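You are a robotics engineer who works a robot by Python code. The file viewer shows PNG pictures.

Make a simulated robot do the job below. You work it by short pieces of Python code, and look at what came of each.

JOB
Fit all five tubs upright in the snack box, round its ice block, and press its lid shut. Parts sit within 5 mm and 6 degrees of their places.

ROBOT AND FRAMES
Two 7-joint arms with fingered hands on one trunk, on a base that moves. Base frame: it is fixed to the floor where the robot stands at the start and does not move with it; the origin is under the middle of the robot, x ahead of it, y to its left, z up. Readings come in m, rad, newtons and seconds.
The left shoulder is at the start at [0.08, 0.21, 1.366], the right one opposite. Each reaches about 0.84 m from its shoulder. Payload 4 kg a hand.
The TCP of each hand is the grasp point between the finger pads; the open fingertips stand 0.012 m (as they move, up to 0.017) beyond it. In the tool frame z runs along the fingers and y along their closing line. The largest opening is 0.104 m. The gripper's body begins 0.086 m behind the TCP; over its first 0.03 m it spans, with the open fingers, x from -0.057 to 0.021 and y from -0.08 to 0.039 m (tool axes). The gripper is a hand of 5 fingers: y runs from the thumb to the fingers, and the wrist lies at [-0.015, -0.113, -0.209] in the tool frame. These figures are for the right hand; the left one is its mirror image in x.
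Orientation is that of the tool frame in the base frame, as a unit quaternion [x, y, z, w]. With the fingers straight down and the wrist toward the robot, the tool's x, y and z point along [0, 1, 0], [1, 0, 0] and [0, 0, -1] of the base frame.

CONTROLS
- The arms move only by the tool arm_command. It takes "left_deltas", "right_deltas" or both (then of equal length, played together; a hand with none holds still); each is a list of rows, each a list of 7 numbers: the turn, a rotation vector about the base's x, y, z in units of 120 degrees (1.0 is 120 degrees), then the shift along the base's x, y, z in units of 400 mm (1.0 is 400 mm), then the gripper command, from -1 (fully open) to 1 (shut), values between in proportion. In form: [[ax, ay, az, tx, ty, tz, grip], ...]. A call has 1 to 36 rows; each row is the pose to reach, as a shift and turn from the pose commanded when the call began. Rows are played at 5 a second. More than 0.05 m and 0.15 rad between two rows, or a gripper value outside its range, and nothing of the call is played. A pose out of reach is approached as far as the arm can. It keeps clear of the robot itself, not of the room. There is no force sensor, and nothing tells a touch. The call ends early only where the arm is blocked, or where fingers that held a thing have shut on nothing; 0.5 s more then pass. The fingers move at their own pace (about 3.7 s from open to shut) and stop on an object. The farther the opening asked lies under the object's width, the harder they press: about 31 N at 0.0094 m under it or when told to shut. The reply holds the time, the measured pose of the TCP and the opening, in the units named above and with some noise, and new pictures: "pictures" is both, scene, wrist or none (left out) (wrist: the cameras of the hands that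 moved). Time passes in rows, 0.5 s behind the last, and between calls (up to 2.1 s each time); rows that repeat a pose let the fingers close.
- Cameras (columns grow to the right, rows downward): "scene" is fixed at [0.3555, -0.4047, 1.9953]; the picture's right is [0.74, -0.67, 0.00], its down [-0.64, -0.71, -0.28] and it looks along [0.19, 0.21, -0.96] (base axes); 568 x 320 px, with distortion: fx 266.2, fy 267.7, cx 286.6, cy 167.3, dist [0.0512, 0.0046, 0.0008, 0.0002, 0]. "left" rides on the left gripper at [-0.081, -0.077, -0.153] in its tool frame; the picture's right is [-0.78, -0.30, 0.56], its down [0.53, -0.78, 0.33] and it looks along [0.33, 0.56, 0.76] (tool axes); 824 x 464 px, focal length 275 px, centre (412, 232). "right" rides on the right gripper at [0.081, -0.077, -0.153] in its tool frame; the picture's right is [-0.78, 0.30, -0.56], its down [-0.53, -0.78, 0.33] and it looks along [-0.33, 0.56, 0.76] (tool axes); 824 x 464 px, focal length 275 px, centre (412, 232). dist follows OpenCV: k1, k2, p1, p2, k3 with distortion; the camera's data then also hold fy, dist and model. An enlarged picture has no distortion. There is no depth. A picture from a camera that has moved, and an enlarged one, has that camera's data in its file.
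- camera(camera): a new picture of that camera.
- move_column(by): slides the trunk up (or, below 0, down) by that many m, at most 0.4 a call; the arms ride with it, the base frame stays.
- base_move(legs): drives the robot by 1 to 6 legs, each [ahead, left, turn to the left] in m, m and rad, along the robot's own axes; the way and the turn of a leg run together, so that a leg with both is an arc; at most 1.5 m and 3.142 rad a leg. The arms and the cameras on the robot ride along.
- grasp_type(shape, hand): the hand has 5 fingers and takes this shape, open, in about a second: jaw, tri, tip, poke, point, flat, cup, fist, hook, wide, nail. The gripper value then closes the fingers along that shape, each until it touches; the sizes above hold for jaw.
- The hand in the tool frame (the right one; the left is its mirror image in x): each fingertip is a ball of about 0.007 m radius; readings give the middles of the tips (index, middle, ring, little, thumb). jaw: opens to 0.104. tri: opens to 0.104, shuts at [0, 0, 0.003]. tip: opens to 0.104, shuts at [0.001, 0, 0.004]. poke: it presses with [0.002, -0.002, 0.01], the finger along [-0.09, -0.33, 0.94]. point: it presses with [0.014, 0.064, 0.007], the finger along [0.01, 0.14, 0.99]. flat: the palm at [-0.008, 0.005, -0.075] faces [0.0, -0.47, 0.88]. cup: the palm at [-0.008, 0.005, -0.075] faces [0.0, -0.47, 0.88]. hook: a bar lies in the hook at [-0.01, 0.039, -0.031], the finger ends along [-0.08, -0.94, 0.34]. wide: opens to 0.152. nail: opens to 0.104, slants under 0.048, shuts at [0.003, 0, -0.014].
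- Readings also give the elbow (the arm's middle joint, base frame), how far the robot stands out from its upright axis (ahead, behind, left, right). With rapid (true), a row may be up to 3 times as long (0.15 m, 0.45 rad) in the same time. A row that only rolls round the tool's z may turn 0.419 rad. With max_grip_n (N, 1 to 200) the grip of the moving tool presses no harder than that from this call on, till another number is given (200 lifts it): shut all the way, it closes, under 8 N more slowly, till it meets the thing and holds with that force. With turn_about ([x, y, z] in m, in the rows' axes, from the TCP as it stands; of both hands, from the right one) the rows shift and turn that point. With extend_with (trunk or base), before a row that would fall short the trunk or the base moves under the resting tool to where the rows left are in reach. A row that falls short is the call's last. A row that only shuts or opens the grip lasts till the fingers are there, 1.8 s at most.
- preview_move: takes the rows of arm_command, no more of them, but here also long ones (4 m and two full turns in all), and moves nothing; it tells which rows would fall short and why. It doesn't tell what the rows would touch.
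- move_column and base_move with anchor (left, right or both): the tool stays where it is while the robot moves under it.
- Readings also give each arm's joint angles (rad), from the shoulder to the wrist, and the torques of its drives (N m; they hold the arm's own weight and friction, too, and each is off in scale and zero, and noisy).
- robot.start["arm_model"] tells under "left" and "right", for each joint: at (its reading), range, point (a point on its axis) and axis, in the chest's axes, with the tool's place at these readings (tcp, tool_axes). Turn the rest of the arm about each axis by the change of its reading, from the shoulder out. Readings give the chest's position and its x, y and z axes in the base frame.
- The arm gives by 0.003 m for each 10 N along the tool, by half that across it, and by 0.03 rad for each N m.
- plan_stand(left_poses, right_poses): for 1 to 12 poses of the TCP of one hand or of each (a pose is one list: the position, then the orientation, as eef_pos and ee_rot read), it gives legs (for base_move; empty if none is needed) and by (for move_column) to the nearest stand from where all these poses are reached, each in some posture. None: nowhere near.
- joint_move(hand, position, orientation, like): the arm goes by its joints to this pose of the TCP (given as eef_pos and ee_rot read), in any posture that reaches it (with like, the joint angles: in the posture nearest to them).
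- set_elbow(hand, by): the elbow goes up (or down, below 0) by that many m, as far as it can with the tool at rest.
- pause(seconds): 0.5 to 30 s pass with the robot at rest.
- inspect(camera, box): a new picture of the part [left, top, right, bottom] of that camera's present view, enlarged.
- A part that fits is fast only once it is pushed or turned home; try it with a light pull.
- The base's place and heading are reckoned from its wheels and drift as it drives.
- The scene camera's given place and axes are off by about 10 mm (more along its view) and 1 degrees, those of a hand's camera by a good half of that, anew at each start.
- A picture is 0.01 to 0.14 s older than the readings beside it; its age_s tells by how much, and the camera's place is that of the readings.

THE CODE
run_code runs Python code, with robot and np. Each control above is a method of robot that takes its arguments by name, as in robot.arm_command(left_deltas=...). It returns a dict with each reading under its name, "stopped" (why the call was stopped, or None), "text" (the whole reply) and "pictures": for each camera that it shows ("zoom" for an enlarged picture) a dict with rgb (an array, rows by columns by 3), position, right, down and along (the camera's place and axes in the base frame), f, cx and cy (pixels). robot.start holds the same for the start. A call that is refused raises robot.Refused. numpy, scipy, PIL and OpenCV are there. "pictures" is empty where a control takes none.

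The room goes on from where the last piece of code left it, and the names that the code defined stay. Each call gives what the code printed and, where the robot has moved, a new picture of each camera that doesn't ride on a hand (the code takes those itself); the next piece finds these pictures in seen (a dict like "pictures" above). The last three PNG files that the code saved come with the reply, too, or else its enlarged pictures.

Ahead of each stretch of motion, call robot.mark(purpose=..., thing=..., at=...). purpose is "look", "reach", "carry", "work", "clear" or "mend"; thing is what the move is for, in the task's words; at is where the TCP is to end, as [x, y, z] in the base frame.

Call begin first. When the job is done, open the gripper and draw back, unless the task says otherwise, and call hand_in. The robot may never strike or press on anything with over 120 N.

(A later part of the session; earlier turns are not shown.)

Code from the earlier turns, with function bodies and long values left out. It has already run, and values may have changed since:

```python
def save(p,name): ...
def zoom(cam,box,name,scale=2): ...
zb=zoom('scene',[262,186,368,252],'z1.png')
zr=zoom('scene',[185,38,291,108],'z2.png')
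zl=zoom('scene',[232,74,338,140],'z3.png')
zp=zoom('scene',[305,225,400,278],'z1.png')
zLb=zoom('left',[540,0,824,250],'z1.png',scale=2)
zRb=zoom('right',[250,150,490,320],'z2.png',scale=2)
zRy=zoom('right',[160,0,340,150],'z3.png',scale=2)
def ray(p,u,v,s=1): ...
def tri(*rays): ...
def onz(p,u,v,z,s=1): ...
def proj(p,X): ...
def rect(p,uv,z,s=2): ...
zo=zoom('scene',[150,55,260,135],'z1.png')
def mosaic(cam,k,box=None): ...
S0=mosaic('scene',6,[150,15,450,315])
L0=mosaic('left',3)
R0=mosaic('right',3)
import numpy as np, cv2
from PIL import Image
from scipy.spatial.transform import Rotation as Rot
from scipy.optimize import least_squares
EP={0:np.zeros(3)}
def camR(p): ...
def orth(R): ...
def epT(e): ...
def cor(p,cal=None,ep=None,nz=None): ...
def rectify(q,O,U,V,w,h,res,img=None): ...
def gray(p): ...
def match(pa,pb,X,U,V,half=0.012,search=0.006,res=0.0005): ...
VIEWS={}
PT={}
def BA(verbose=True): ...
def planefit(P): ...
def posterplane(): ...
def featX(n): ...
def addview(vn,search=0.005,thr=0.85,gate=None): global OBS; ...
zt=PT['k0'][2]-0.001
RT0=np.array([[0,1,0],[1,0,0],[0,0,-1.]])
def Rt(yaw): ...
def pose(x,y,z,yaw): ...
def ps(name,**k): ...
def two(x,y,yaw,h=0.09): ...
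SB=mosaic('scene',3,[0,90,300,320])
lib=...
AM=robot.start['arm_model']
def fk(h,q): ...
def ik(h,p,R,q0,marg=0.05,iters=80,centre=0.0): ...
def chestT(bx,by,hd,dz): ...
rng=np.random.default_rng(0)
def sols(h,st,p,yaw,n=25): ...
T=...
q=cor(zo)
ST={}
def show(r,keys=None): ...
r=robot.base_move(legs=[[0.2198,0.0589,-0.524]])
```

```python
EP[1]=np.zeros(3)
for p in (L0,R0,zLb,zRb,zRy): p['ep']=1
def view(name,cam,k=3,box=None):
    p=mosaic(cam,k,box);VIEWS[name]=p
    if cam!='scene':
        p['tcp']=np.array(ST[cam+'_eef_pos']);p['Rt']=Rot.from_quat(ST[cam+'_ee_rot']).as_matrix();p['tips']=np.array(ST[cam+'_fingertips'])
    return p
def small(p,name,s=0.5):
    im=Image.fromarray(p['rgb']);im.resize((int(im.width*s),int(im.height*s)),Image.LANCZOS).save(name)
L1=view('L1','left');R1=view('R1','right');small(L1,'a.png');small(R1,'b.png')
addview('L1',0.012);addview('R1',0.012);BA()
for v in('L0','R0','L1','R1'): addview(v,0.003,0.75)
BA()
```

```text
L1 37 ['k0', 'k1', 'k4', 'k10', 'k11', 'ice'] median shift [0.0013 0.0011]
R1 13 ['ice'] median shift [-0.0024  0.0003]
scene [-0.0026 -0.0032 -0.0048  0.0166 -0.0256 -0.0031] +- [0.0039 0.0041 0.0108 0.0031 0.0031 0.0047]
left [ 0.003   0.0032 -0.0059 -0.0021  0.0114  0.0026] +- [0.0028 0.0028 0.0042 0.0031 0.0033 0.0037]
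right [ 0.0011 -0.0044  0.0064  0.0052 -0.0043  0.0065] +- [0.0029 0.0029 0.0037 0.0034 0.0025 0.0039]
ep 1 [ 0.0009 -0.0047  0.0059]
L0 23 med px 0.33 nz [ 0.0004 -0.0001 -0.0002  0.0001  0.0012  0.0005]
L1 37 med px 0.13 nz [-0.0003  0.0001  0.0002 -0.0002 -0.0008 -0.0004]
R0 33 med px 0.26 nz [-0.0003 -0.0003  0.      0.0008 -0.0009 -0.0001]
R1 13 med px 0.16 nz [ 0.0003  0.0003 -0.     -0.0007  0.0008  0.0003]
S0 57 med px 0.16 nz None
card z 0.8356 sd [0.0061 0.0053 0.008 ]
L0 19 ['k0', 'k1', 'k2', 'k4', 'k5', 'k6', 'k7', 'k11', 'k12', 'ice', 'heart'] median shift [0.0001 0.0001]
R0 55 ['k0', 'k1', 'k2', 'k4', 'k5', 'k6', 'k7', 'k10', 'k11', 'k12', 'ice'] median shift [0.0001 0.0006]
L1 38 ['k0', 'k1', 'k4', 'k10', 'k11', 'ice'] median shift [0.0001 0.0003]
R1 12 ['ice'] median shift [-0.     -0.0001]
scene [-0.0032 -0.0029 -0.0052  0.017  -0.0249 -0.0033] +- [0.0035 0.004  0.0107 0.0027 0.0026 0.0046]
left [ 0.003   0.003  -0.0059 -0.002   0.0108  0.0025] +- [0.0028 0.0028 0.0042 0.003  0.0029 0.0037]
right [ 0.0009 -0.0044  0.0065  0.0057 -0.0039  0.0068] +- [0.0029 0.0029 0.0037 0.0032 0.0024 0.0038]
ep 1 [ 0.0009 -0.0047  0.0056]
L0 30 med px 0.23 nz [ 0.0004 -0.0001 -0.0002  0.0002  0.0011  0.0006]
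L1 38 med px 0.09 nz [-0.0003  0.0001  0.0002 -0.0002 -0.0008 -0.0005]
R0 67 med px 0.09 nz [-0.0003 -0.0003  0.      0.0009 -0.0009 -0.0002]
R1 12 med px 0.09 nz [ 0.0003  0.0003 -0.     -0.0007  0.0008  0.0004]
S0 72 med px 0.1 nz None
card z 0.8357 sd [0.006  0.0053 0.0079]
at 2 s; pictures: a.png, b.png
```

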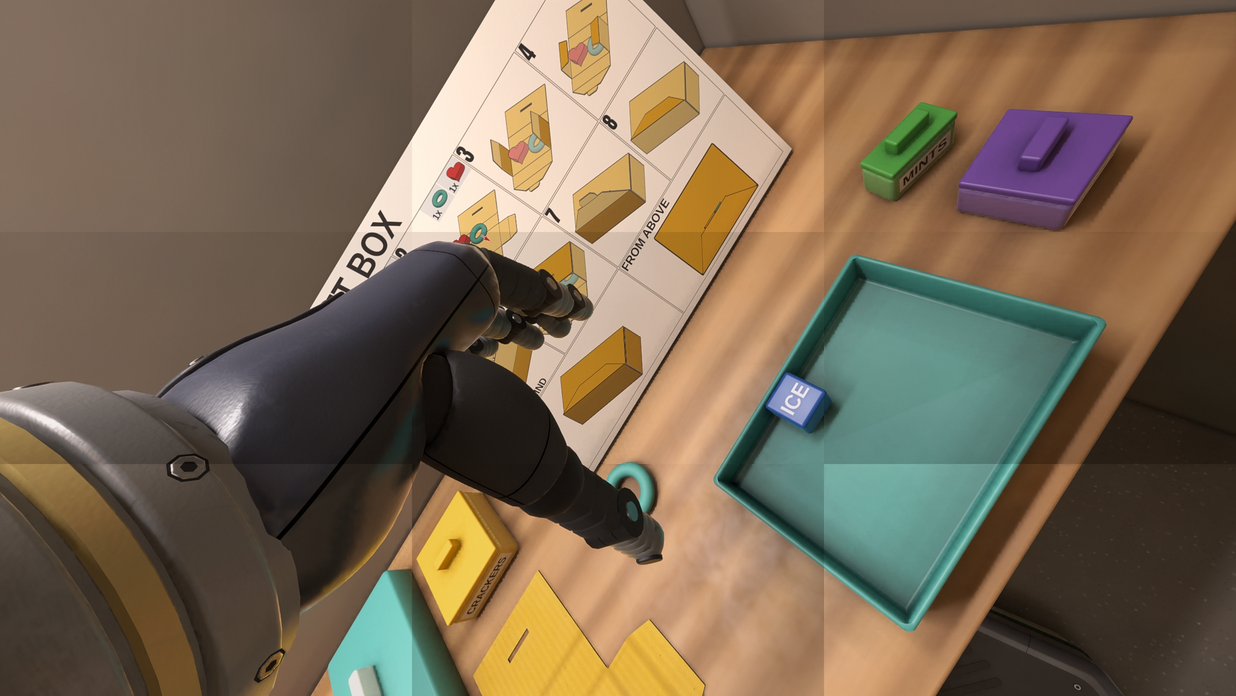

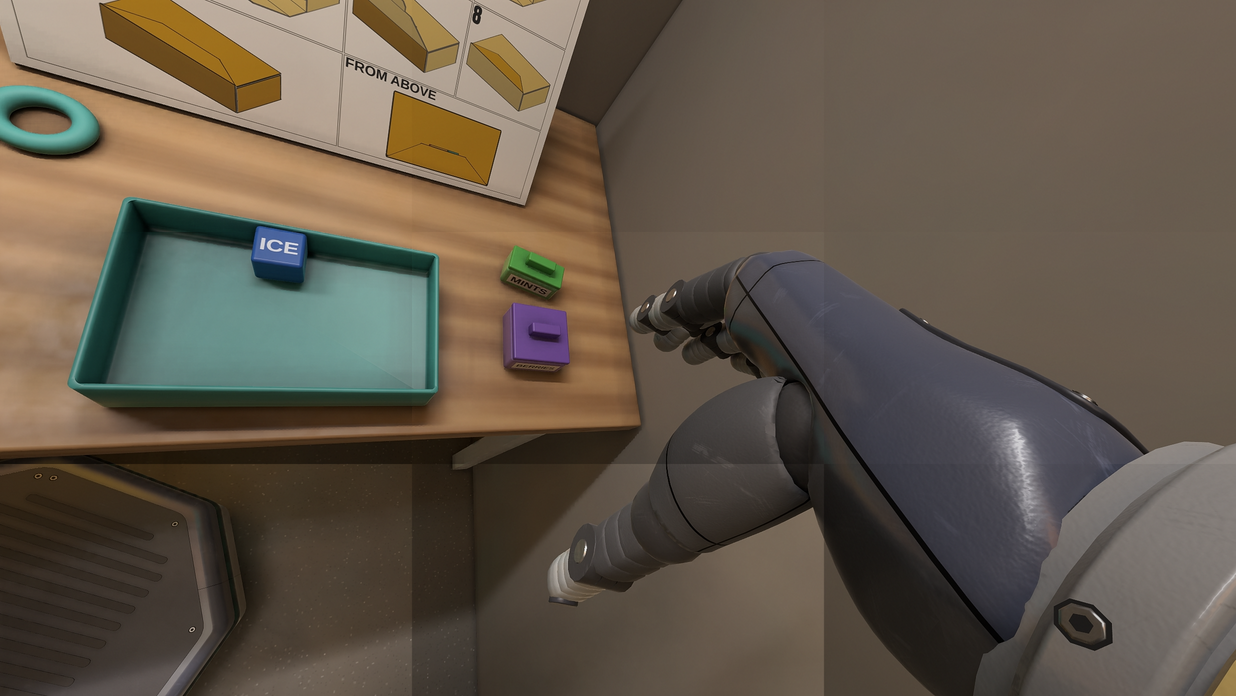

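```python
r=robot.move_column(by=-0.1);show(r)
L2=view('L2','left');R2=view('R2','right');small(L2,'a.png',0.66);small(R2,'b.png',0.66)
addview('L2',0.006,0.8);addview('R2',0.006,0.8);BA()
```

```text
t 4.3 stopped None | time_s: 4.3
  left [ 0.5609 -0.2691  0.9484] [  0.16   0.04 -29.9 ] w 0.1035 q [-0.67  0.42 -0.23  1.71 -0.4  -1.69  0.76] elb [0.44 0.05 0.98]
  right [ 0.3412 -0.4813  1.0093] [  0.06   0.1  -29.9 ] w 0.1037 q [ 0.59  0.24  0.29  2.25  0.46 -2.   -0.58] elb [ 0.22 -0.27  0.97]
  base [0.2291, -0.0021, -0.519] chest [0.2271, -0.0034, 1.2652]
L2 32 ['k0', 'k1', 'k11', 'ice'] median shift [ 0.0014 -0.0011]
R2 2 ['ice'] median shift [-0.0012 -0.0023]
scene [-0.0028 -0.0059 -0.0241  0.0174 -0.0233 -0.0039] +- [0.0034 0.0036 0.005  0.0024 0.0023 0.0045]
left [ 0.003   0.0038 -0.0024 -0.001   0.0099  0.0022] +- [0.0028 0.0027 0.0037 0.0029 0.0026 0.0037]
right [ 0.0015 -0.0032  0.0079  0.0068 -0.0026  0.0071] +- [0.0029 0.0027 0.0036 0.003  0.0023 0.0038]
ep 1 [-0.001  -0.0027  0.0057]
L0 30 med px 0.22 nz [ 0.0003 -0.0002 -0.0001  0.0003  0.0012  0.0003]
L1 38 med px 0.12 nz [-0.0004 -0.0005  0.0005  0.0007 -0.001  -0.0007]
L2 32 med px 0.11 nz [ 0.      0.0007 -0.0004 -0.001   0.0001  0.0004]
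R0 67 med px 0.12 nz [-0.0004 -0.0001  0.      0.0003 -0.0012 -0.0006]
R1 12 med px 0.14 nz [ 0.0004  0.0003  0.0001 -0.001   0.0012  0.0006]
R2 2 med px 0.11 nz [-0.     -0.0002 -0.0001  0.0009 -0.0001  0.0003]
S0 77 med px 0.12 nz None
card z 0.823 sd [0.0039 0.0035 0.0044]
at 4 s; pictures: scene, a.png, b.png
```

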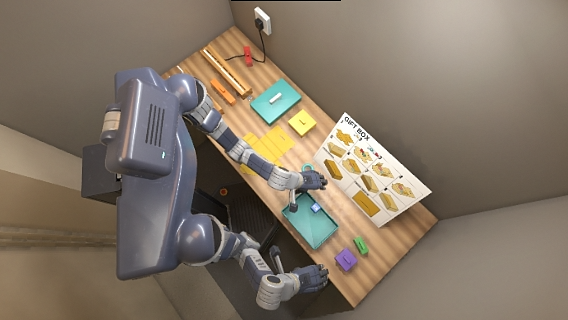

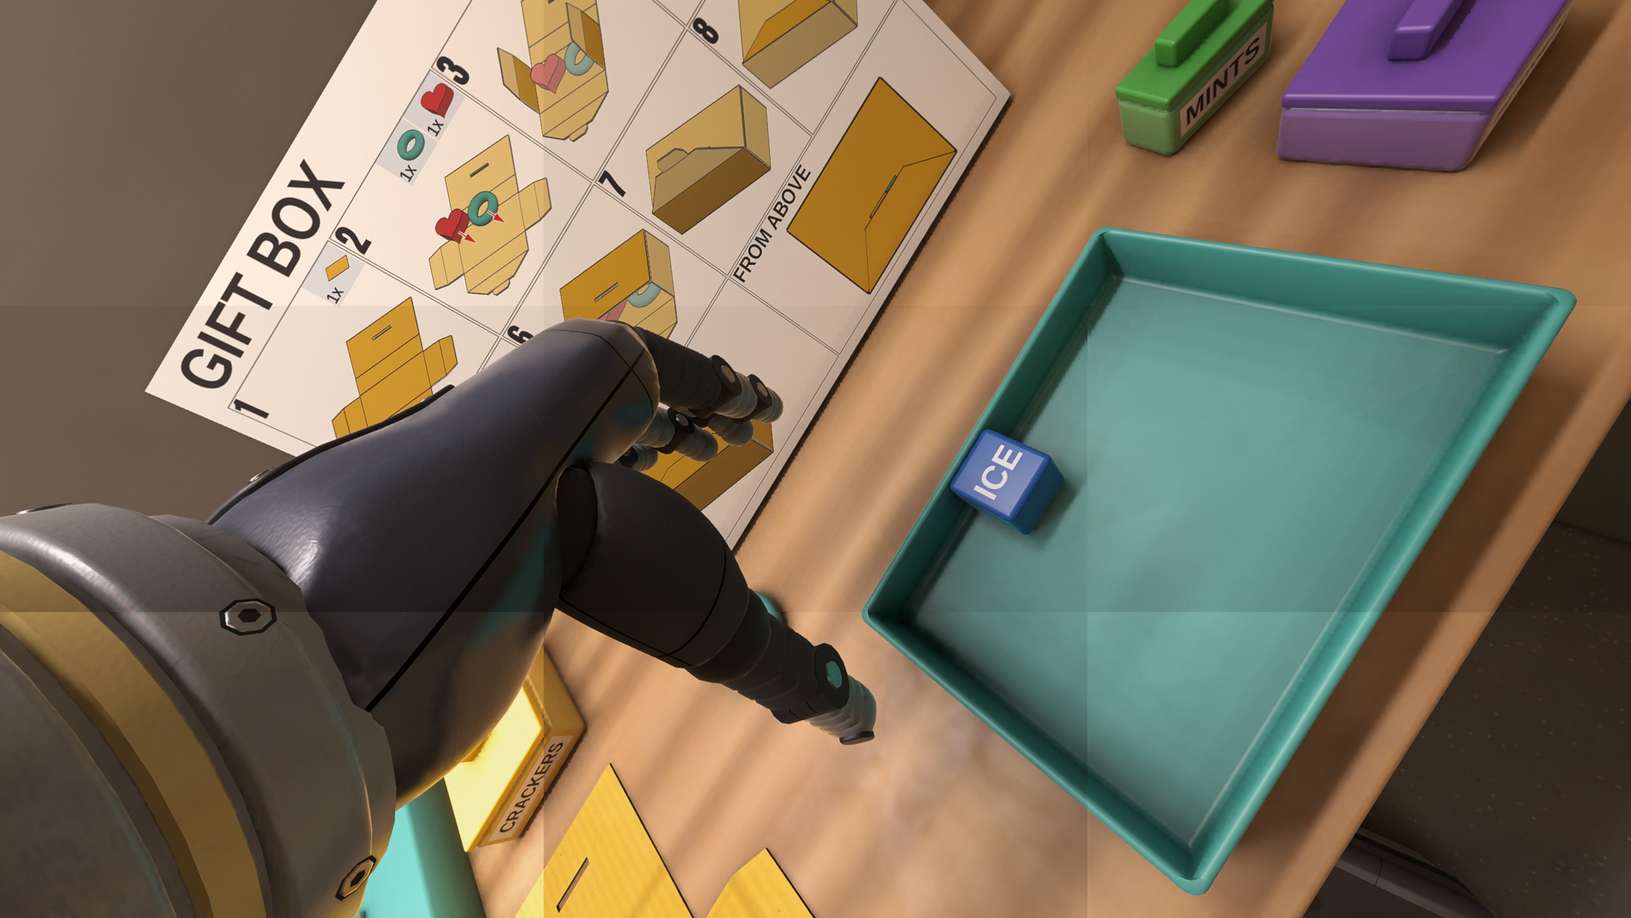

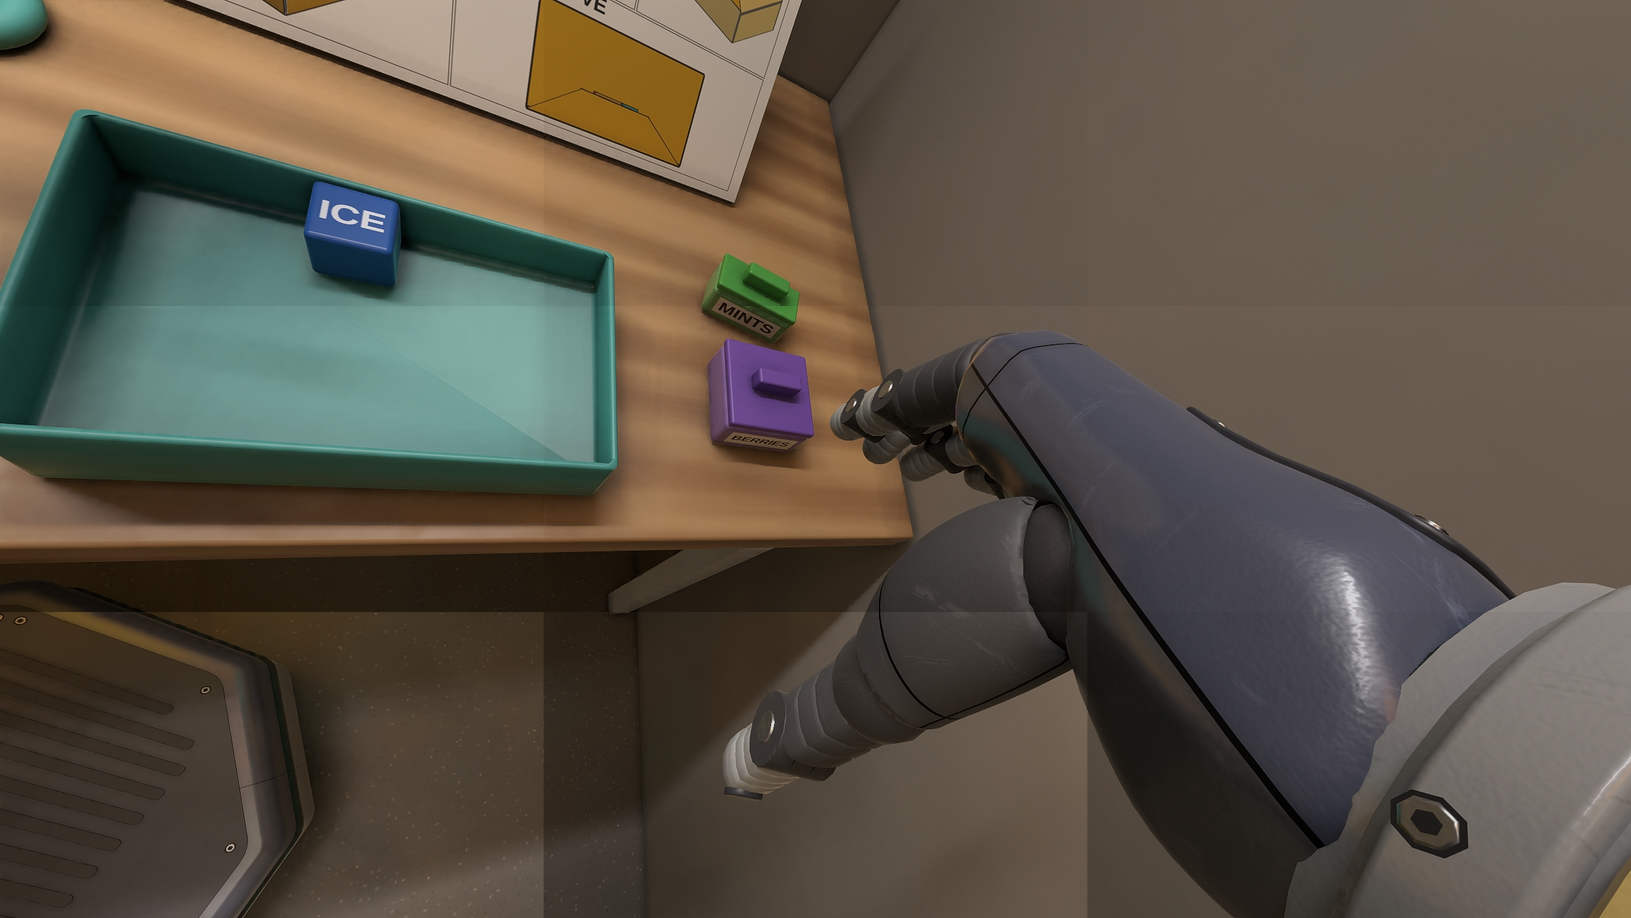

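```python
lib=r'''
def Rz(a): c,s=np.cos(a),np.sin(a);return np.array([[c,-s,0],[s,c,0],[0,0,1.]])
def oR(o): return Rot.from_rotvec([o.get('rx',0),o.get('ry',0),0]).as_matrix()@Rz(o['a'])
def oP(o): return np.array([o['x'],o['y'],o['z']])
# object frame: origin on the top face, local y along the handle
def parts(o):
    k=o['kind']
    if k=='tub':
        return [((0,0,-o['t']/2),(o['W']/2,o['L']/2,o['t']/2),o['r']),
                ((0,0,-o['H']/2-.001),(o['W']/2-o['ins'],o['L']/2-o['ins'],o['H']/2-.001),o['rb']),
                ((0,0,o['hh']/2-.002),(o['hw']/2,o['hl']/2,o['hh']/2+.002),o['rh'])]
    if k=='lid':
        return [((0,0,-o['H']/2),(o['W']/2,o['L']/2,o['H']/2),o['r']),
                ((0,0,o['hh']/2-.002),(o['hw']/2,o['hl']/2,o['hh']/2+.002),o['rh'])]
    if k=='blk': return [((0,0,-o['H']/2),(o['W']/2,o['L']/2,o['H']/2),o['r'])]
    if k=='box':
        W,L,t,H,r=o['W'],o['L'],o['t'],o['H'],o['r']
        return [((s*(W+t)/2,0,-H/2),(t/2,L/2+t*.8,H/2),r) for s in(1,-1)]+[((0,s*(L+t)/2,-H/2),(W/2+t*.8,t/2,H/2),r) for s in(1,-1)]
def edges(o,step=0.003):
    E=[]
    for pi,(c,h,r) in enumerate(parts(o)):
        for ax in range(3):
            if o['kind']=='box' and ax!=(1 if pi<2 else 0): continue
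            ln=h[ax]-r-(0.005 if o['kind'] in('box',) else 0.0015)
            if ln<=0: continue
            n=max(2,min(24,int(2*ln/step)))
            for s1 in(1,-1):
                for s2 in(1,-1):
                    for u in np.linspace(-1,1,n): E.append((pi,ax,s1,s2,u*ln/h[ax]))
    return np.array(E)
def epts(o,E,C):
    R,p=oR(o),oP(o);Cl=R.T@(C-p);ps=parts(o);pi=E[:,0].astype(int);ax=E[:,1].astype(int)
    c=np.array([a[0] for a in ps])[pi];h=np.array([a[1] for a in ps])[pi];r=np.array([a[2] for a in ps])[pi][:,None]
    I=np.eye(3);d=I[ax];n1=I[(ax+1)%3]*E[:,2:3];n2=I[(ax+2)%3]*E[:,3:4]
    A=c+d*h*E[:,4:5]+(n1+n2)*(h-r)
    m=np.cross(d,A-Cl);m/=np.linalg.norm(m,axis=1,keepdims=True);m*=np.sign((m*(n1+n2)).sum(1))[:,None]
    sil=((m*n1).sum(1)>0.0)&((m*n2).sum(1)>0.0)
    return (A+m*r)@R.T+p,m@R.T,d@R.T,sil
def hits(o,C,X,skip=None,beyond=False,grow=0.):
    R,p=oR(o),oP(o);Cl=R.T@(C-p);D=(X-C)@R;D=np.where(np.abs(D)<1e-9,1e-9,D);out=np.zeros(len(X),bool)
    for i,(c,h,r) in enumerate(parts(o)):
        h=np.array(h)-r*0.3+grow;t1=(np.array(c)-h-Cl)/D;t2=(np.array(c)+h-Cl)/D
        a=np.minimum(t1,t2).max(1);b=np.maximum(t1,t2).min(1)
        hh=(a<b)&((b>1) if beyond else (a<1))
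        if skip is not None: hh&=skip!=i
        out|=hh
    return out
def detect(o,p,q,rng_m,others=(),inner=True):
    E=edges(o);C=q['position'];X,m,d,sil=epts(o,E,C)
    ok=sil&~hits(o,C,X,E[:,0],grow=0.0003)&((X-C)@q['along']>0.05)
    for t in others: ok&=~hits(t,C,X,grow=0.001)
    own=hits(o,C,X+m*0.0012,E[:,0],True)|hits(o,C,X+m*0.0012,E[:,0])
    if o['kind']=='tub': ok&=~own|((E[:,0]==2)&inner)
    elif not inner: ok&=~own
    if o['kind']=='box':
        ctr=oP(o);low=X[:,2]<o['z']-0.01
        inward=((X-ctr)[:,:2]*m[:,:2]).sum(1)<0
        Xl=(X-ctr)@oR(o);insidewall=(np.abs(Xl[:,0])<o['W']/2+o['t']/2)&(np.abs(Xl[:,1])<o['L']/2+o['t']/2)
        ok&=~(low&insidewall);own=own|(~low&insidewall)
        if not inner: ok&=~own
    E,X,m,d,own=E[ok],X[ok],m[ok],d[ok],own[ok]
    if not len(E): return E,np.zeros((0,2)),np.zeros((0,2))
    u=proj(q,X);t=proj(q,X+d*1e-3)-u;t/=np.linalg.norm(t,axis=1,keepdims=True);n=np.c_[t[:,1],-t[:,0]]
    s=((proj(q,X+m*1e-3)-u)*n).sum(1);n*=np.sign(s)[:,None];ppm=np.abs(s)*1000
    g=gray(p);Hh,Ww=g.shape[:2];keep=[];U=[]
    for i in range(len(E)):
        R_=max(2.0,rng_m*ppm[i]);ss=np.arange(-R_-3,R_+3.01,0.25)
        pts=u[i]+ss[:,None,None]*n[i]+np.array([-2,-1,0,1,2])[None,:,None]*t[i]-.5
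        if pts.min()<1 or pts[...,0].max()>Ww-2 or pts[...,1].max()>Hh-2: continue
        v=cv2.remap(g,pts[...,0].astype(np.float32),pts[...,1].astype(np.float32),cv2.INTER_LINEAR).mean(1)
        hsv=cv2.cvtColor((v[None]/255).astype(np.float32),cv2.COLOR_RGB2HSV)[0]
        isob=(np.abs((hsv[:,0]-o['hue']+180)%360-180)<o.get('dh',22))&(hsv[:,1]>o.get('smin',0.2))&(hsv[:,2]>0.1)
        gr=np.zeros(len(ss));dv=v[4:]-v[:-4]
        if not own[i]: dv=dv-0.7*dv.mean(1,keepdims=True)
        gr[2:-2]=np.linalg.norm(dv,axis=1)
        w=np.zeros(len(ss));w[12:-12]=isob[2:-22]*(isob[22:-2] if own[i] else ~isob[22:-2])
        pk=np.zeros(len(ss),bool);pk[1:-1]=(gr[1:-1]>=gr[:-2])&(gr[1:-1]>=gr[2:])
        sc=gr*w*pk*np.exp(-.5*(ss/R_)**2);j=sc.argmax()
        if sc[j]<(6 if own[i] else 4): continue
        ww=np.maximum(gr[j-4:j+5]-0.5*gr[j],0);keep.append(i);U.append(u[i]+n[i]*(ss[j-4:j+5]@ww)/ww.sum())
    return E[keep],np.array(U).reshape(-1,2),n[keep]
def fit(o,views,free,rngs=(0.005,0.0025,0.0012),others=(),prior=None,verbose=True,inner=True):
    qs=[cor(p) for p in views];x00=np.array([o.get(k,0.) for k in free])
    sg=np.array([(prior or {}).get(k,0.2 if k in('a','rx','ry') else 0.02) for k in free])
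    for rg in rngs:
        D=[detect(o,p,q,rg,others,inner and rg<0.003) for p,q in zip(views,qs)]
        def res(x,split=False):
            oo=dict(o);oo.update(zip(free,x));out=[]
            for q,(E,U,n) in zip(qs,D):
                out.append(((proj(q,epts(oo,E,q['position'])[0])-U)*n).sum(1) if len(E) else np.zeros(0))
            return out if split else np.concatenate(out+[(x-x00)/sg])
        s=least_squares(res,[o.get(k,0.) for k in free],loss='cauchy',f_scale=max(0.7,rg*500),x_scale=1e-3);o.update(zip(free,map(float,s.x)))
    o['_D']=list(zip(views,D))
    if verbose:
        print(o['name'],' '.join('%s=%.2f'%(k,np.degrees(o[k])) if k in('a','rx','ry') else '%s=%.4f'%(k,o[k]) for k in free),'|',[(len(r),round(float(np.median(np.abs(r))),2) if len(r) else 0) for r in res(s.x,True)])
    return o
def overlay(objs,p,size=700,pad=30,pts=True):
    q=cor(p);allu=[]
    for o in objs:
        E=edges(o,0.002);X,m,d,sil=epts(o,E,q['position']);ok=sil&~hits(o,q['position'],X,E[:,0])
        for t in objs:
            if t is not o: ok&=~hits(t,q['position'],X)
        allu.append(proj(q,X[ok]))
    u=np.concatenate(allu);Hh,Ww=p['rgb'].shape[:2]
    x0,y0=np.clip(u.min(0)-pad,0,[Ww-20,Hh-20]).astype(int);x1,y1=np.clip(u.max(0)+pad,20,[Ww,Hh]).astype(int)
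    s=size/max(x1-x0,y1-y0);im=cv2.resize(p['rgb'][y0:y1,x0:x1],None,fx=s,fy=s,interpolation=cv2.INTER_CUBIC)
    for a in u: cv2.circle(im,tuple(int(v) for v in ((a-[x0,y0])*s*8-4)),8,(255,255,255),-1,cv2.LINE_AA,3)
    if pts:
        for o in objs:
            for pp,(E,U,n) in o.get('_D',[]):
                if pp is p:
                    for a in U: cv2.circle(im,tuple(int(v) for v in ((a-[x0,y0])*s*8-4)),8,(0,0,255) if o['name'] in('red','orange') else (255,0,0),-1,cv2.LINE_AA,3)
    out=np.zeros((size+1,size+1,3),np.uint8);out[:im.shape[0],:im.shape[1]]=im[:size+1,:size+1];return out
def sheet(ims,name,cols=3):
    while len(ims)%cols: ims=ims+[np.zeros_like(ims[0])]
    Image.fromarray(np.vstack([np.hstack(ims[i:i+cols]) for i in range(0,len(ims),cols)])).save(name)
'''
open('lib4.py','w').write(lib);exec(lib)
zt=PT['k0'][2]-0.001;Z=zt+0.04
def init(p,uv,z,i=0):
    P=np.array([onz(cor(p),u,v,z,2) for u,v in uv]);c=P.mean(0);return dict(x=c[0],y=c[1],z=z)
TB=dict(kind='tub',t=0.006,H=0.04,ins=0.0007,r=0.0015,rb=0.003,hw=0.011,hl=0.037,hh=0.015,rh=0.002)
O={}
O['box']=dict(name='box',kind='box',a=0,W=0.133,L=0.2,t=0.004,H=0.047,r=0.0015,hue=168,**init(zb,[(473,40),(798,390),(563,610),(244,245)],zt+0.047))
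O['ice']=dict(name='ice',kind='blk',a=0,W=0.031,L=0.031,H=0.042,r=0.002,hue=218,**init(zb,[(579,159),(628,211),(577,259),(527,209)],PT['ice'][2]))
O['green']=dict(TB,name='green',a=np.radians(-16),W=.031,L=.064,hue=108,dh=35,**init(zp,[(669,138),(768,316),(686,358),(589,178)],Z))
O['purple']=dict(TB,name='purple',a=np.radians(-2),W=.064,L=.064,hue=280,dh=35,**init(zp,[(500,274),(635,430),(493,560),(357,402)],Z))
V6=[S0,L0,R0,L1,R1,L2,R2]
fit(O['box'],V6,['x','y','z','a','W','L','H']);fit(O['box'],V6,['x','y','z','a','W','L','H','t'],(0.002,0.001),[O['ice']])
fit(O['ice'],V6,['x','y','z','a','W','L','H'],others=[O['box']])
for n in('green','purple'):
    fit(O[n],V6,['x','y','z','a','H']);fit(O[n],V6,['x','y','z','a','W','L','H','hw','hl','hh','ins'],(0.002,0.001))
sheet([overlay([O['box'],O['ice']],p,800) for p in (S0,L1,R1,L2)],'a.png',2)
sheet([overlay([O['green'],O['purple']],p,600) for p in (S0,L1,R1,R2)],'b.png',2)
print(zt)
```

```text
box x=0.4968 y=-0.3521 z=0.8713 a=0.06 W=0.1368 L=0.2052 H=-0.0014 | [(178, 0.3), (86, 0.5), (164, 0.56), (189, 0.76), (170, 0.66), (185, 0.69), (148, 0.67)]
box x=0.4968 y=-0.3520 z=0.8720 a=0.06 W=0.1388 L=0.2068 H=0.0014 t=0.0028 | [(178, 0.28), (83, 0.85), (163, 0.31), (188, 0.33), (172, 0.37), (185, 0.38), (148, 0.5)]
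ice x=0.5480 y=-0.3350 z=0.8710 a=0.06 W=0.0333 L=0.0329 H=0.0306 | [(42, 0.25), (45, 0.25), (44, 0.13), (39, 0.28), (38, 0.41), (37, 0.22), (38, 0.24)]
green x=0.5861 y=-0.5708 z=0.8594 a=-16.23 H=0.0372 | [(53, 0.34), (0, 0), (35, 0.39), (48, 0.45), (30, 0.34), (29, 0.77), (28, 0.5)]
green x=0.5852 y=-0.5718 z=0.8600 a=-15.74 W=0.0315 L=0.0663 H=0.0375 hw=0.0127 hl=0.0336 hh=0.0136 ins=0.0004 | [(61, 0.26), (0, 0), (39, 0.17), (53, 0.19), (35, 0.25), (28, 0.32), (33, 0.2)]
purple x=0.4998 y=-0.5705 z=0.8604 a=-1.88 H=0.0404 | [(84, 0.79), (0, 0), (31, 0.91), (67, 0.48), (49, 0.39), (33, 0.49), (62, 0.35)]
purple x=0.4990 y=-0.5694 z=0.8604 a=-2.02 W=0.0657 L=0.0662 H=0.0399 hw=0.0108 hl=0.0343 hh=0.0146 ins=0.0025 | [(128, 0.22), (0, 0), (34, 0.63), (83, 0.49), (56, 0.32), (42, 0.52), (51, 0.27)]
0.8220856113580296
at 4 s; pictures: a.png, b.png
```

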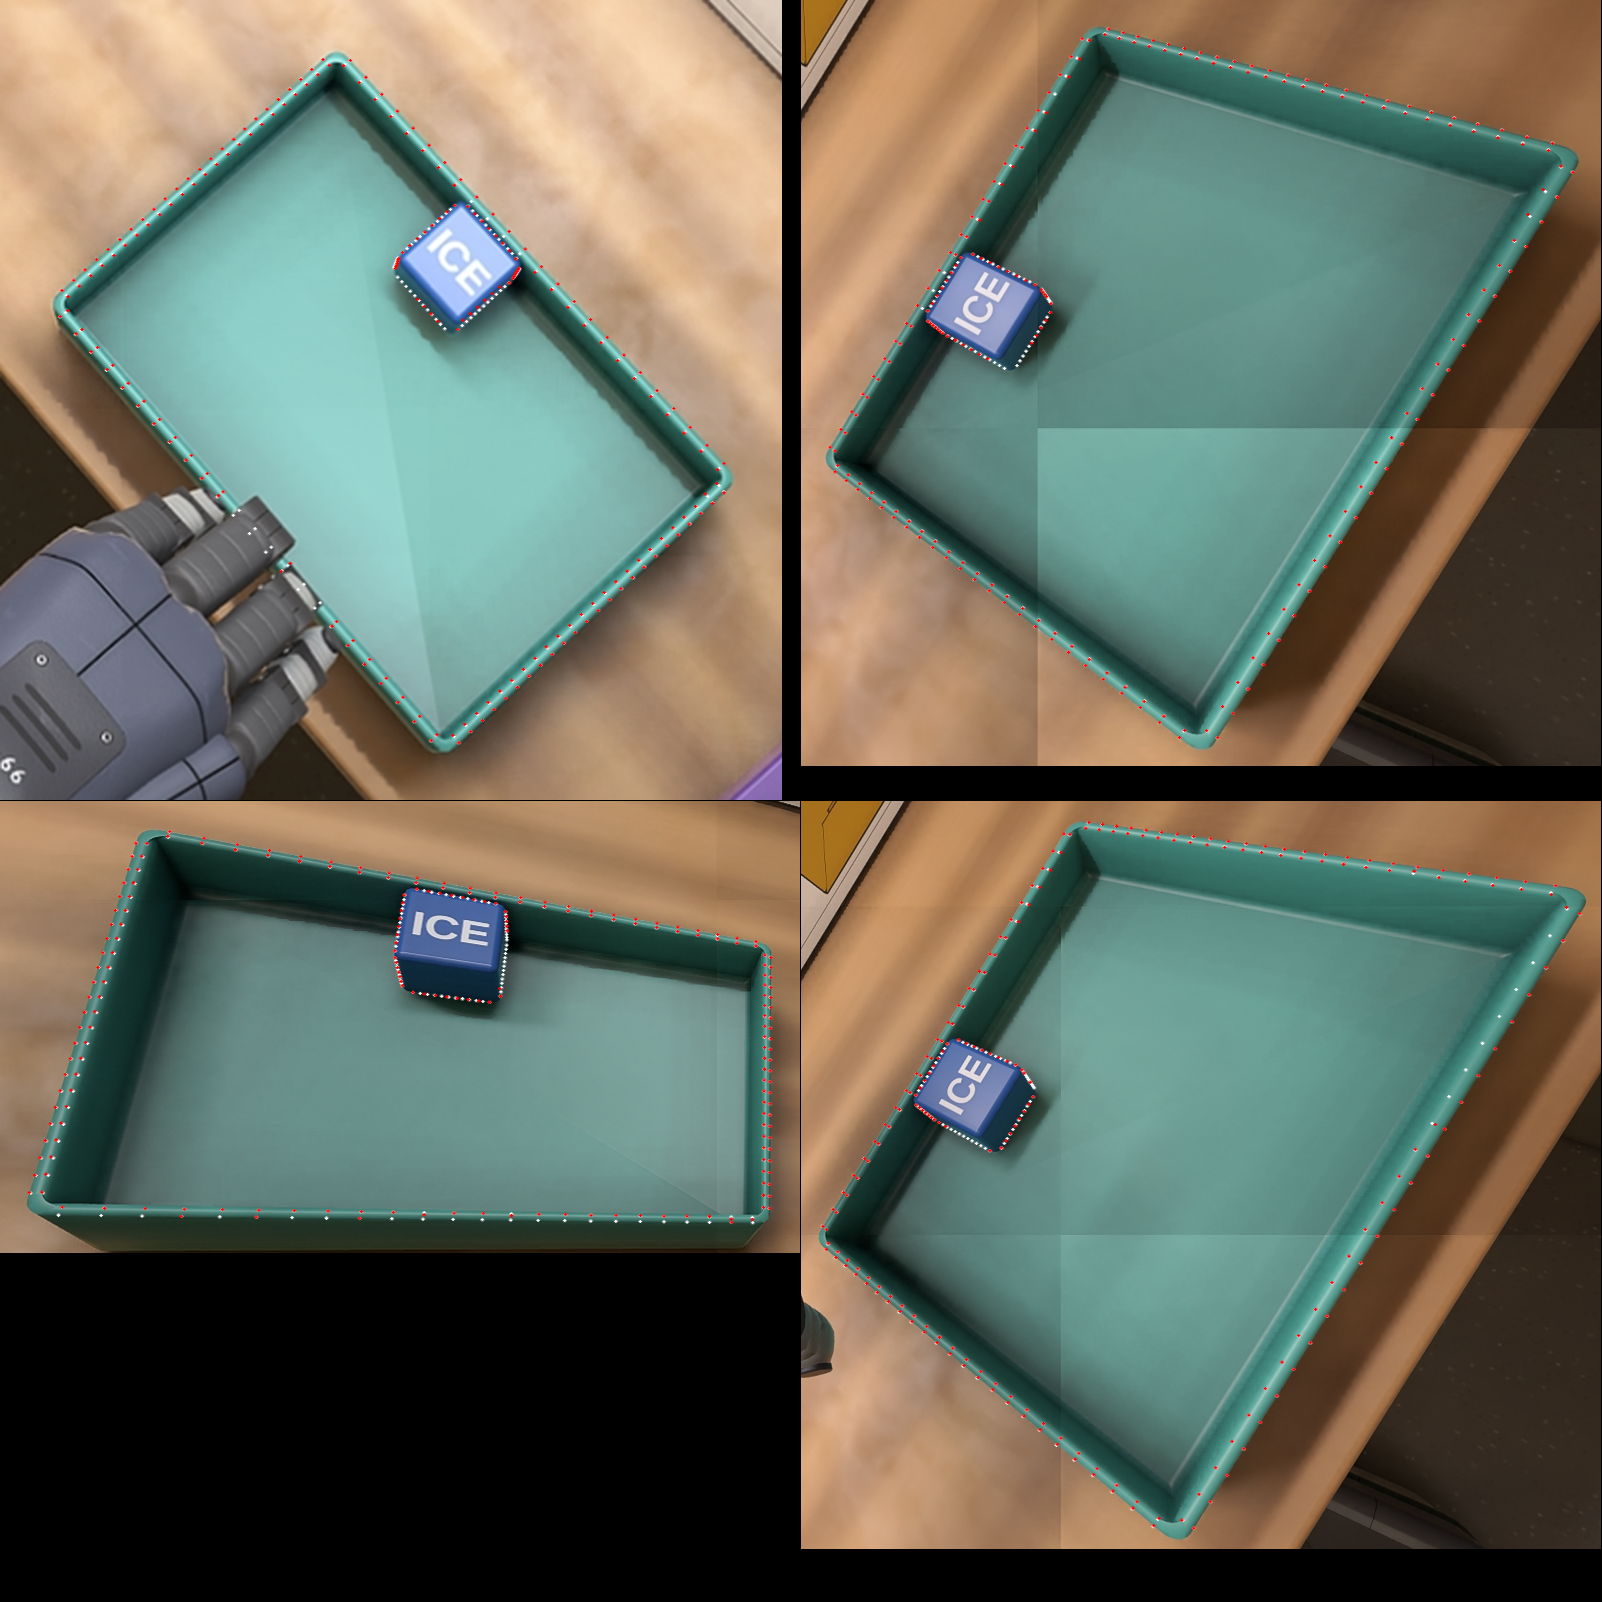

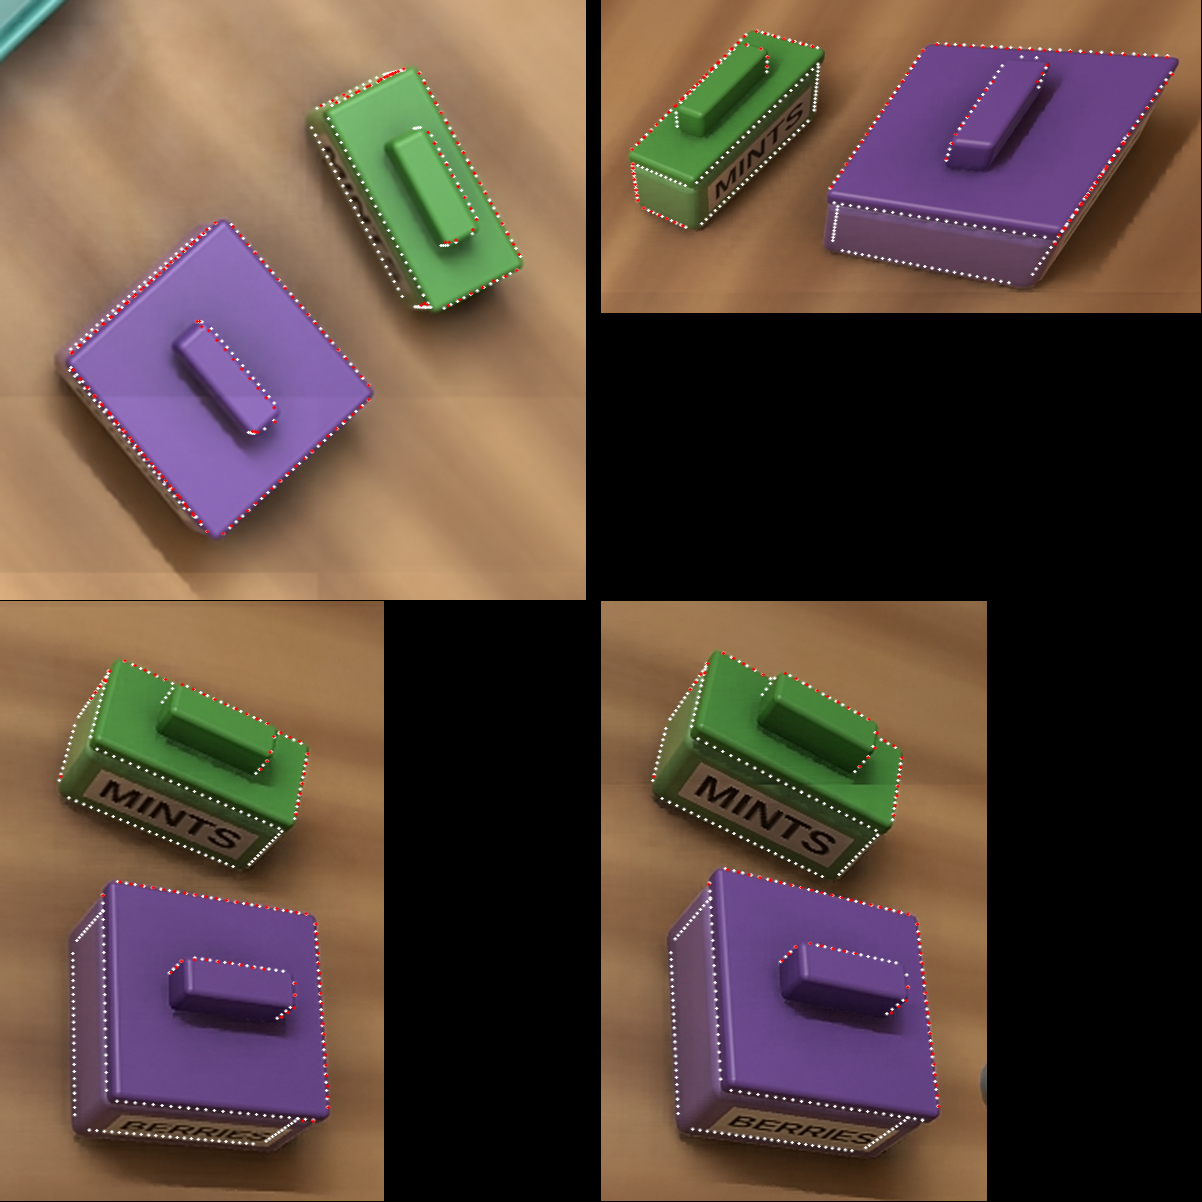

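```python
k=0.66
print('floor FR',tri(ray(cor(L2),1119,277,k),ray(cor(R2),596,288,k),ray(cor(L1),862,278,.5),ray(cor(zRb),1030,474,2),ray(cor(zLb),1388,119,2)))
print('floor FL',tri(ray(cor(L2),912,620,k),ray(cor(R2),122,175,k),ray(cor(zRb),523,133,2),ray(cor(zb),472,68,2)))
print('outer bottom NR',tri(ray(cor(R2),594,494,k),ray(cor(R1),429,405,.5),ray(cor(zRb),877,829,2)))
print('outer bottom NL',tri(ray(cor(zLb),990,880,2),ray(cor(R1),105,407,.5),ray(cor(zRb),240,482,2)))
O['box'].update(H=0.036,t=0.004,W=0.137,L=0.205)
fit(O['box'],V6,['x','y','z','a','W','L','H'],(0.003,0.002,0.001),[O['ice']],prior={'H':0.001},inner=False)
fit(O['box'],V6,['x','y','z','a','W','L','H','t'],(0.001,0.001),[O['ice']],prior={'H':0.001})
TB.update(H=0.038,hw=0.012,hl=0.034,hh=0.014,ins=0.0004)
Z=zt+0.038
O['yellow']=dict(TB,name='yellow',a=0,W=.1,L=.1,hue=52,dh=13,smin=0.35,**init(zl,[(742,336),(880,467),(727,592),(593,458)],Z))
O['orange']=dict(TB,name='orange',a=0.01,W=.032,L=.168,hue=25,dh=15,smin=0.62,**init(zr,[(309,396),(352,364),(541,556),(497,591)],Z))
O['red']=dict(TB,name='red',a=np.radians(-31),W=.032,L=.1,hue=0,dh=14,smin=0.35,**init(zr,[(617,81),(671,71),(697,214),(641,222)],Z))
O['lid']=dict(name='lid',kind='lid',a=np.radians(-89.3),W=.15,L=.218,H=0.03,r=0.003,hw=0.016,hl=0.07,hh=0.02,rh=0.002,hue=172,**init(zl,[(539,35),(734,216),(416,480),(219,288)],zt+0.03))
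for n in('yellow','orange','red'): fit(O[n],[S0,L0,L1,L2,R0] if n=='yellow' else [S0],['x','y','a']);fit(O[n],[S0,L0,L1,L2,R0] if n=='yellow' else [S0],['x','y','a','W','L']+(['z'] if n=='yellow' else []),(0.002,0.001))
fit(O['lid'],[S0,L0,L1,L2],['x','y','z','a','W','L','H'],(0.008,0.004,0.002,0.001),inner=False)
sheet([overlay([O['box'],O['ice']],R0,600),overlay([O['yellow']],S0,600),overlay([O['orange']],S0,600),overlay([O['red']],S0,600),overlay([O['lid']],S0,600),overlay([O['lid'],O['yellow']],L1,600)],'a.png',3)
```

```text
floor FR (array([ 0.5629, -0.4551,  0.8386]), [0.001, 0.0016, 0.0003, 0.0015, 0.001])
floor FL (array([ 0.5591, -0.2543,  0.8445]), [0.0023, 0.0019, 0.0004, 0.0018])
outer bottom NR (array([ 0.4261, -0.4579,  0.8239]), [0.0013, 0.0016, 0.0008])
outer bottom NL (array([ 0.4264, -0.2482,  0.8203]), [0.0003, 0.0009, 0.0008])
box x=0.4968 y=-0.3521 z=0.8719 a=0.07 W=0.1364 L=0.2044 H=0.0010 | [(91, 0.23), (30, 0.26), (73, 0.12), (96, 0.21), (76, 0.42), (96, 0.25), (62, 0.21)]
box x=0.4968 y=-0.3522 z=0.8718 a=0.07 W=0.1374 L=0.2055 H=0.0009 t=0.0035 | [(178, 0.26), (97, 0.4), (162, 0.3), (182, 0.34), (172, 0.97), (186, 0.53), (150, 0.83)]
yellow x=0.7822 y=0.0069 a=0.16 | [(69, 0.11), (52, 0.17), (56, 0.21), (1, 1.8), (9, 0.23)]
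yellow x=0.7817 y=0.0069 a=0.17 W=0.1013 L=0.1000 z=0.8600 | [(69, 0.14), (51, 0.07), (58, 0.1), (1, 1.01), (9, 0.26)]
orange x=0.6014 y=0.4027 a=0.95 | [(72, 0.18)]
orange x=0.6013 y=0.4027 a=0.95 W=0.0324 L=0.1674 | [(70, 0.14)]
red x=0.8312 y=0.4857 a=-30.40 | [(115, 0.2)]
red x=0.8312 y=0.4858 a=-30.42 W=0.0322 L=0.0991 | [(115, 0.08)]
lid x=0.7668 y=0.1845 z=0.8586 a=-89.03 W=0.1494 L=0.2151 H=0.0183 | [(88, 0.11), (6, 0.17), (30, 0.16), (0, 0)]
at 4 s; pictures: a.png
```

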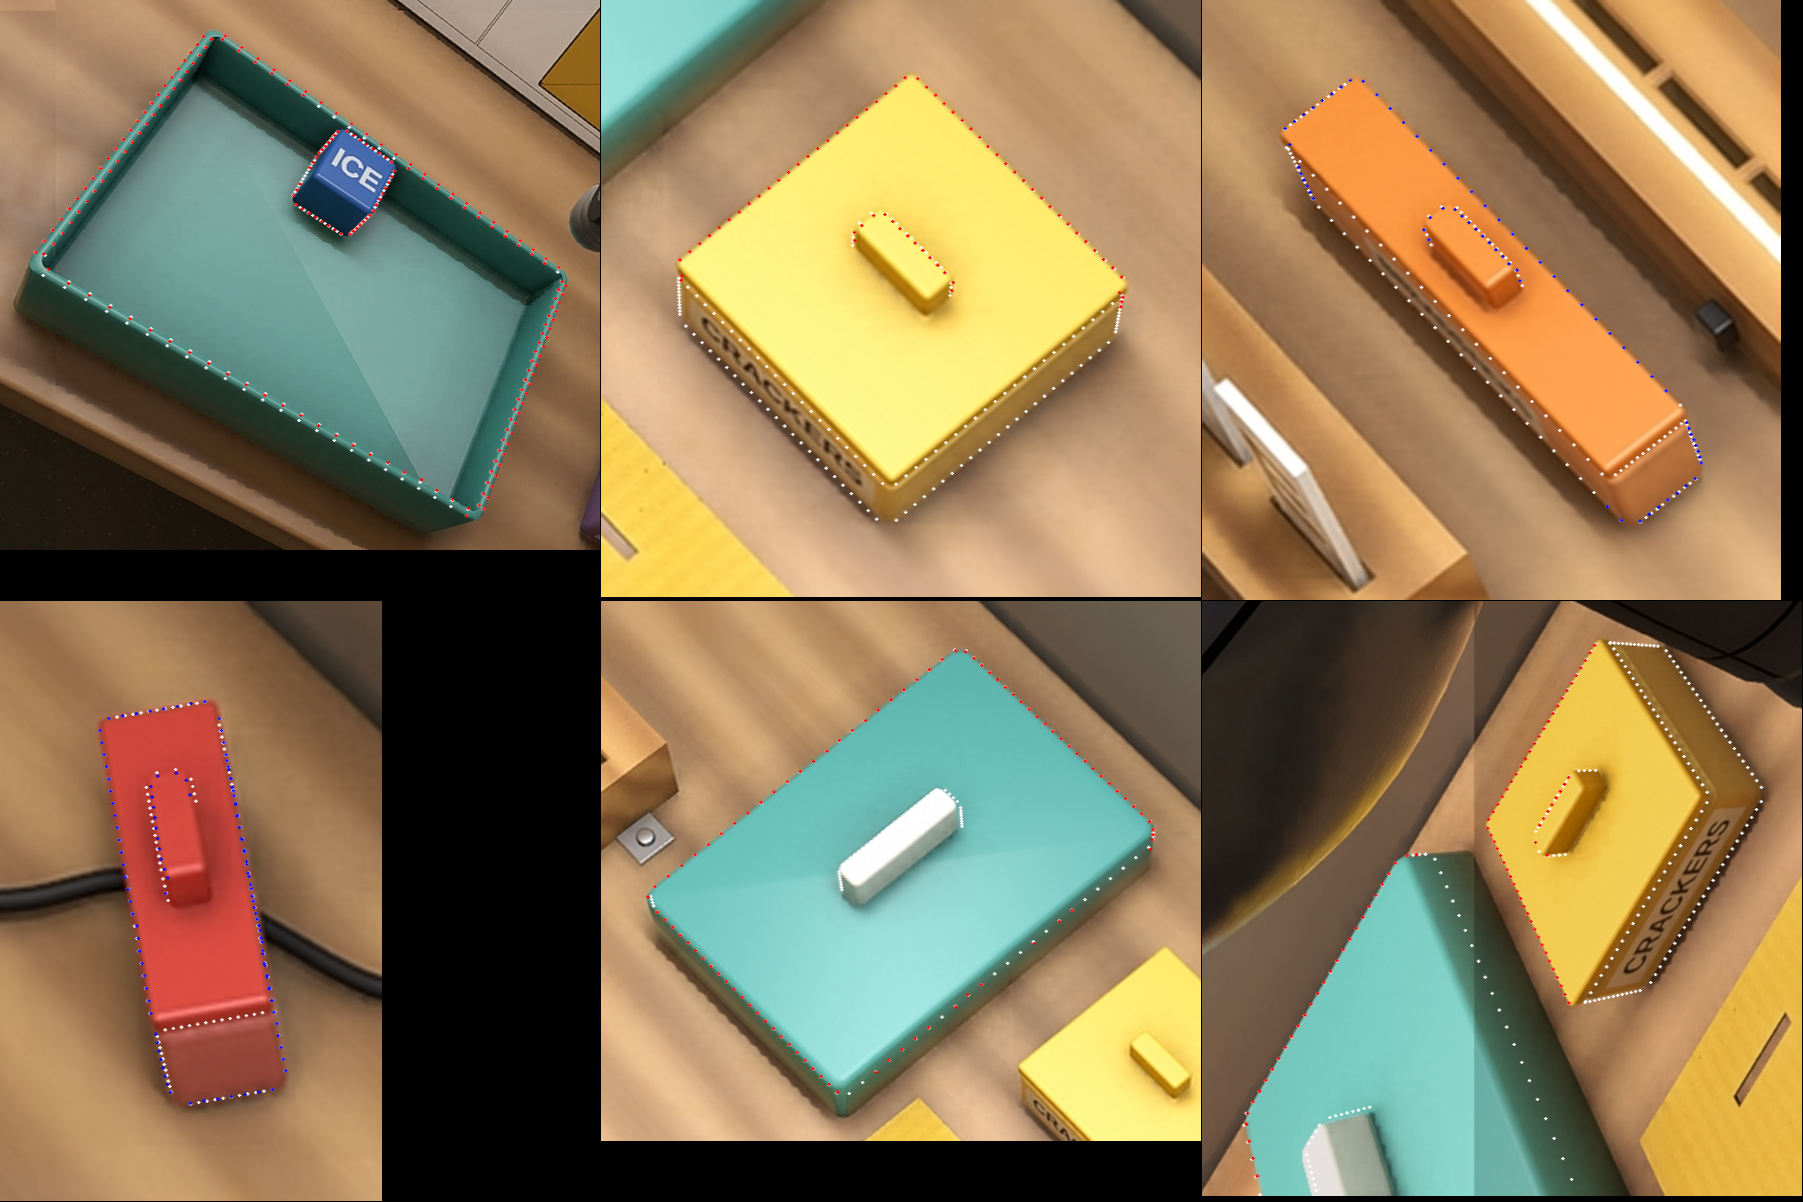

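```python
src=open('lib4.py').read().replace("ok&=~(low&insidewall)","ok&=~low");open('lib4.py','w').write(src);exec(src)
O['box'].update(H=0.049,t=0.003,W=0.138,L=0.206,r=0.0013)
fit(O['box'],V6,['x','y','z','a','W','L'],(0.002,0.001),[O['ice']],inner=False)
def tipsheet(p,tcp=None,R=None,tips=None,idx=range(5),size=700,pad=45):
    q=cor(p);tcp=p['tcp'] if tcp is None else tcp;R=p['Rt'] if R is None else R;tips=p['tips'] if tips is None else tips
    if p['cam']!='scene' and tcp is p.get('tcp'): q=cor(p,nz=np.zeros(6))
    X=(tips@R.T+tcp)[list(idx)];u=proj(q,X)
    x0,y0=np.maximum(u.min(0)-pad,0).astype(int);x1,y1=(u.max(0)+pad).astype(int);s=size/max(x1-x0,y1-y0)
    im=cv2.resize(p['rgb'][y0:y1,x0:x1],None,fx=s,fy=s,interpolation=cv2.INTER_CUBIC);im=(255*(im/255)**0.6).astype(np.uint8)
    for x in X:
        d=x-q['position'];d/=np.linalg.norm(d);a=np.cross(d,[1,0,0]);a/=np.linalg.norm(a);b=np.cross(d,a)
        for w in proj(q,np.array([x]+[x+0.007*(a*np.cos(t)+b*np.sin(t)) for t in np.linspace(0,6.28,30)])): cv2.circle(im,tuple(int(v) for v in (w-[x0,y0])*s),1,(0,255,0),-1)
    out=np.zeros((size+1,size+1,3),np.uint8);out[:im.shape[0],:im.shape[1]]=im[:size+1,:size+1];return out
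S2=mosaic('scene',6,[270,155,365,300])
sheet([tipsheet(L2,idx=range(4),size=520),tipsheet(L2,idx=[4],size=520,pad=90),tipsheet(S2,L2['tcp'],L2['Rt'],L2['tips'],size=520),tipsheet(R2,idx=range(4),size=520),tipsheet(R2,idx=[4],size=520,pad=90),tipsheet(S2,R2['tcp'],R2['Rt'],R2['tips'],size=520)],'a.png')
```

```text
box x=0.4968 y=-0.3521 z=0.8718 a=0.07 W=0.1384 L=0.2064 | [(72, 0.21), (30, 0.26), (72, 0.13), (96, 0.23), (72, 0.44), (96, 0.27), (62, 0.19)]
at 4 s; pictures: a.png
```

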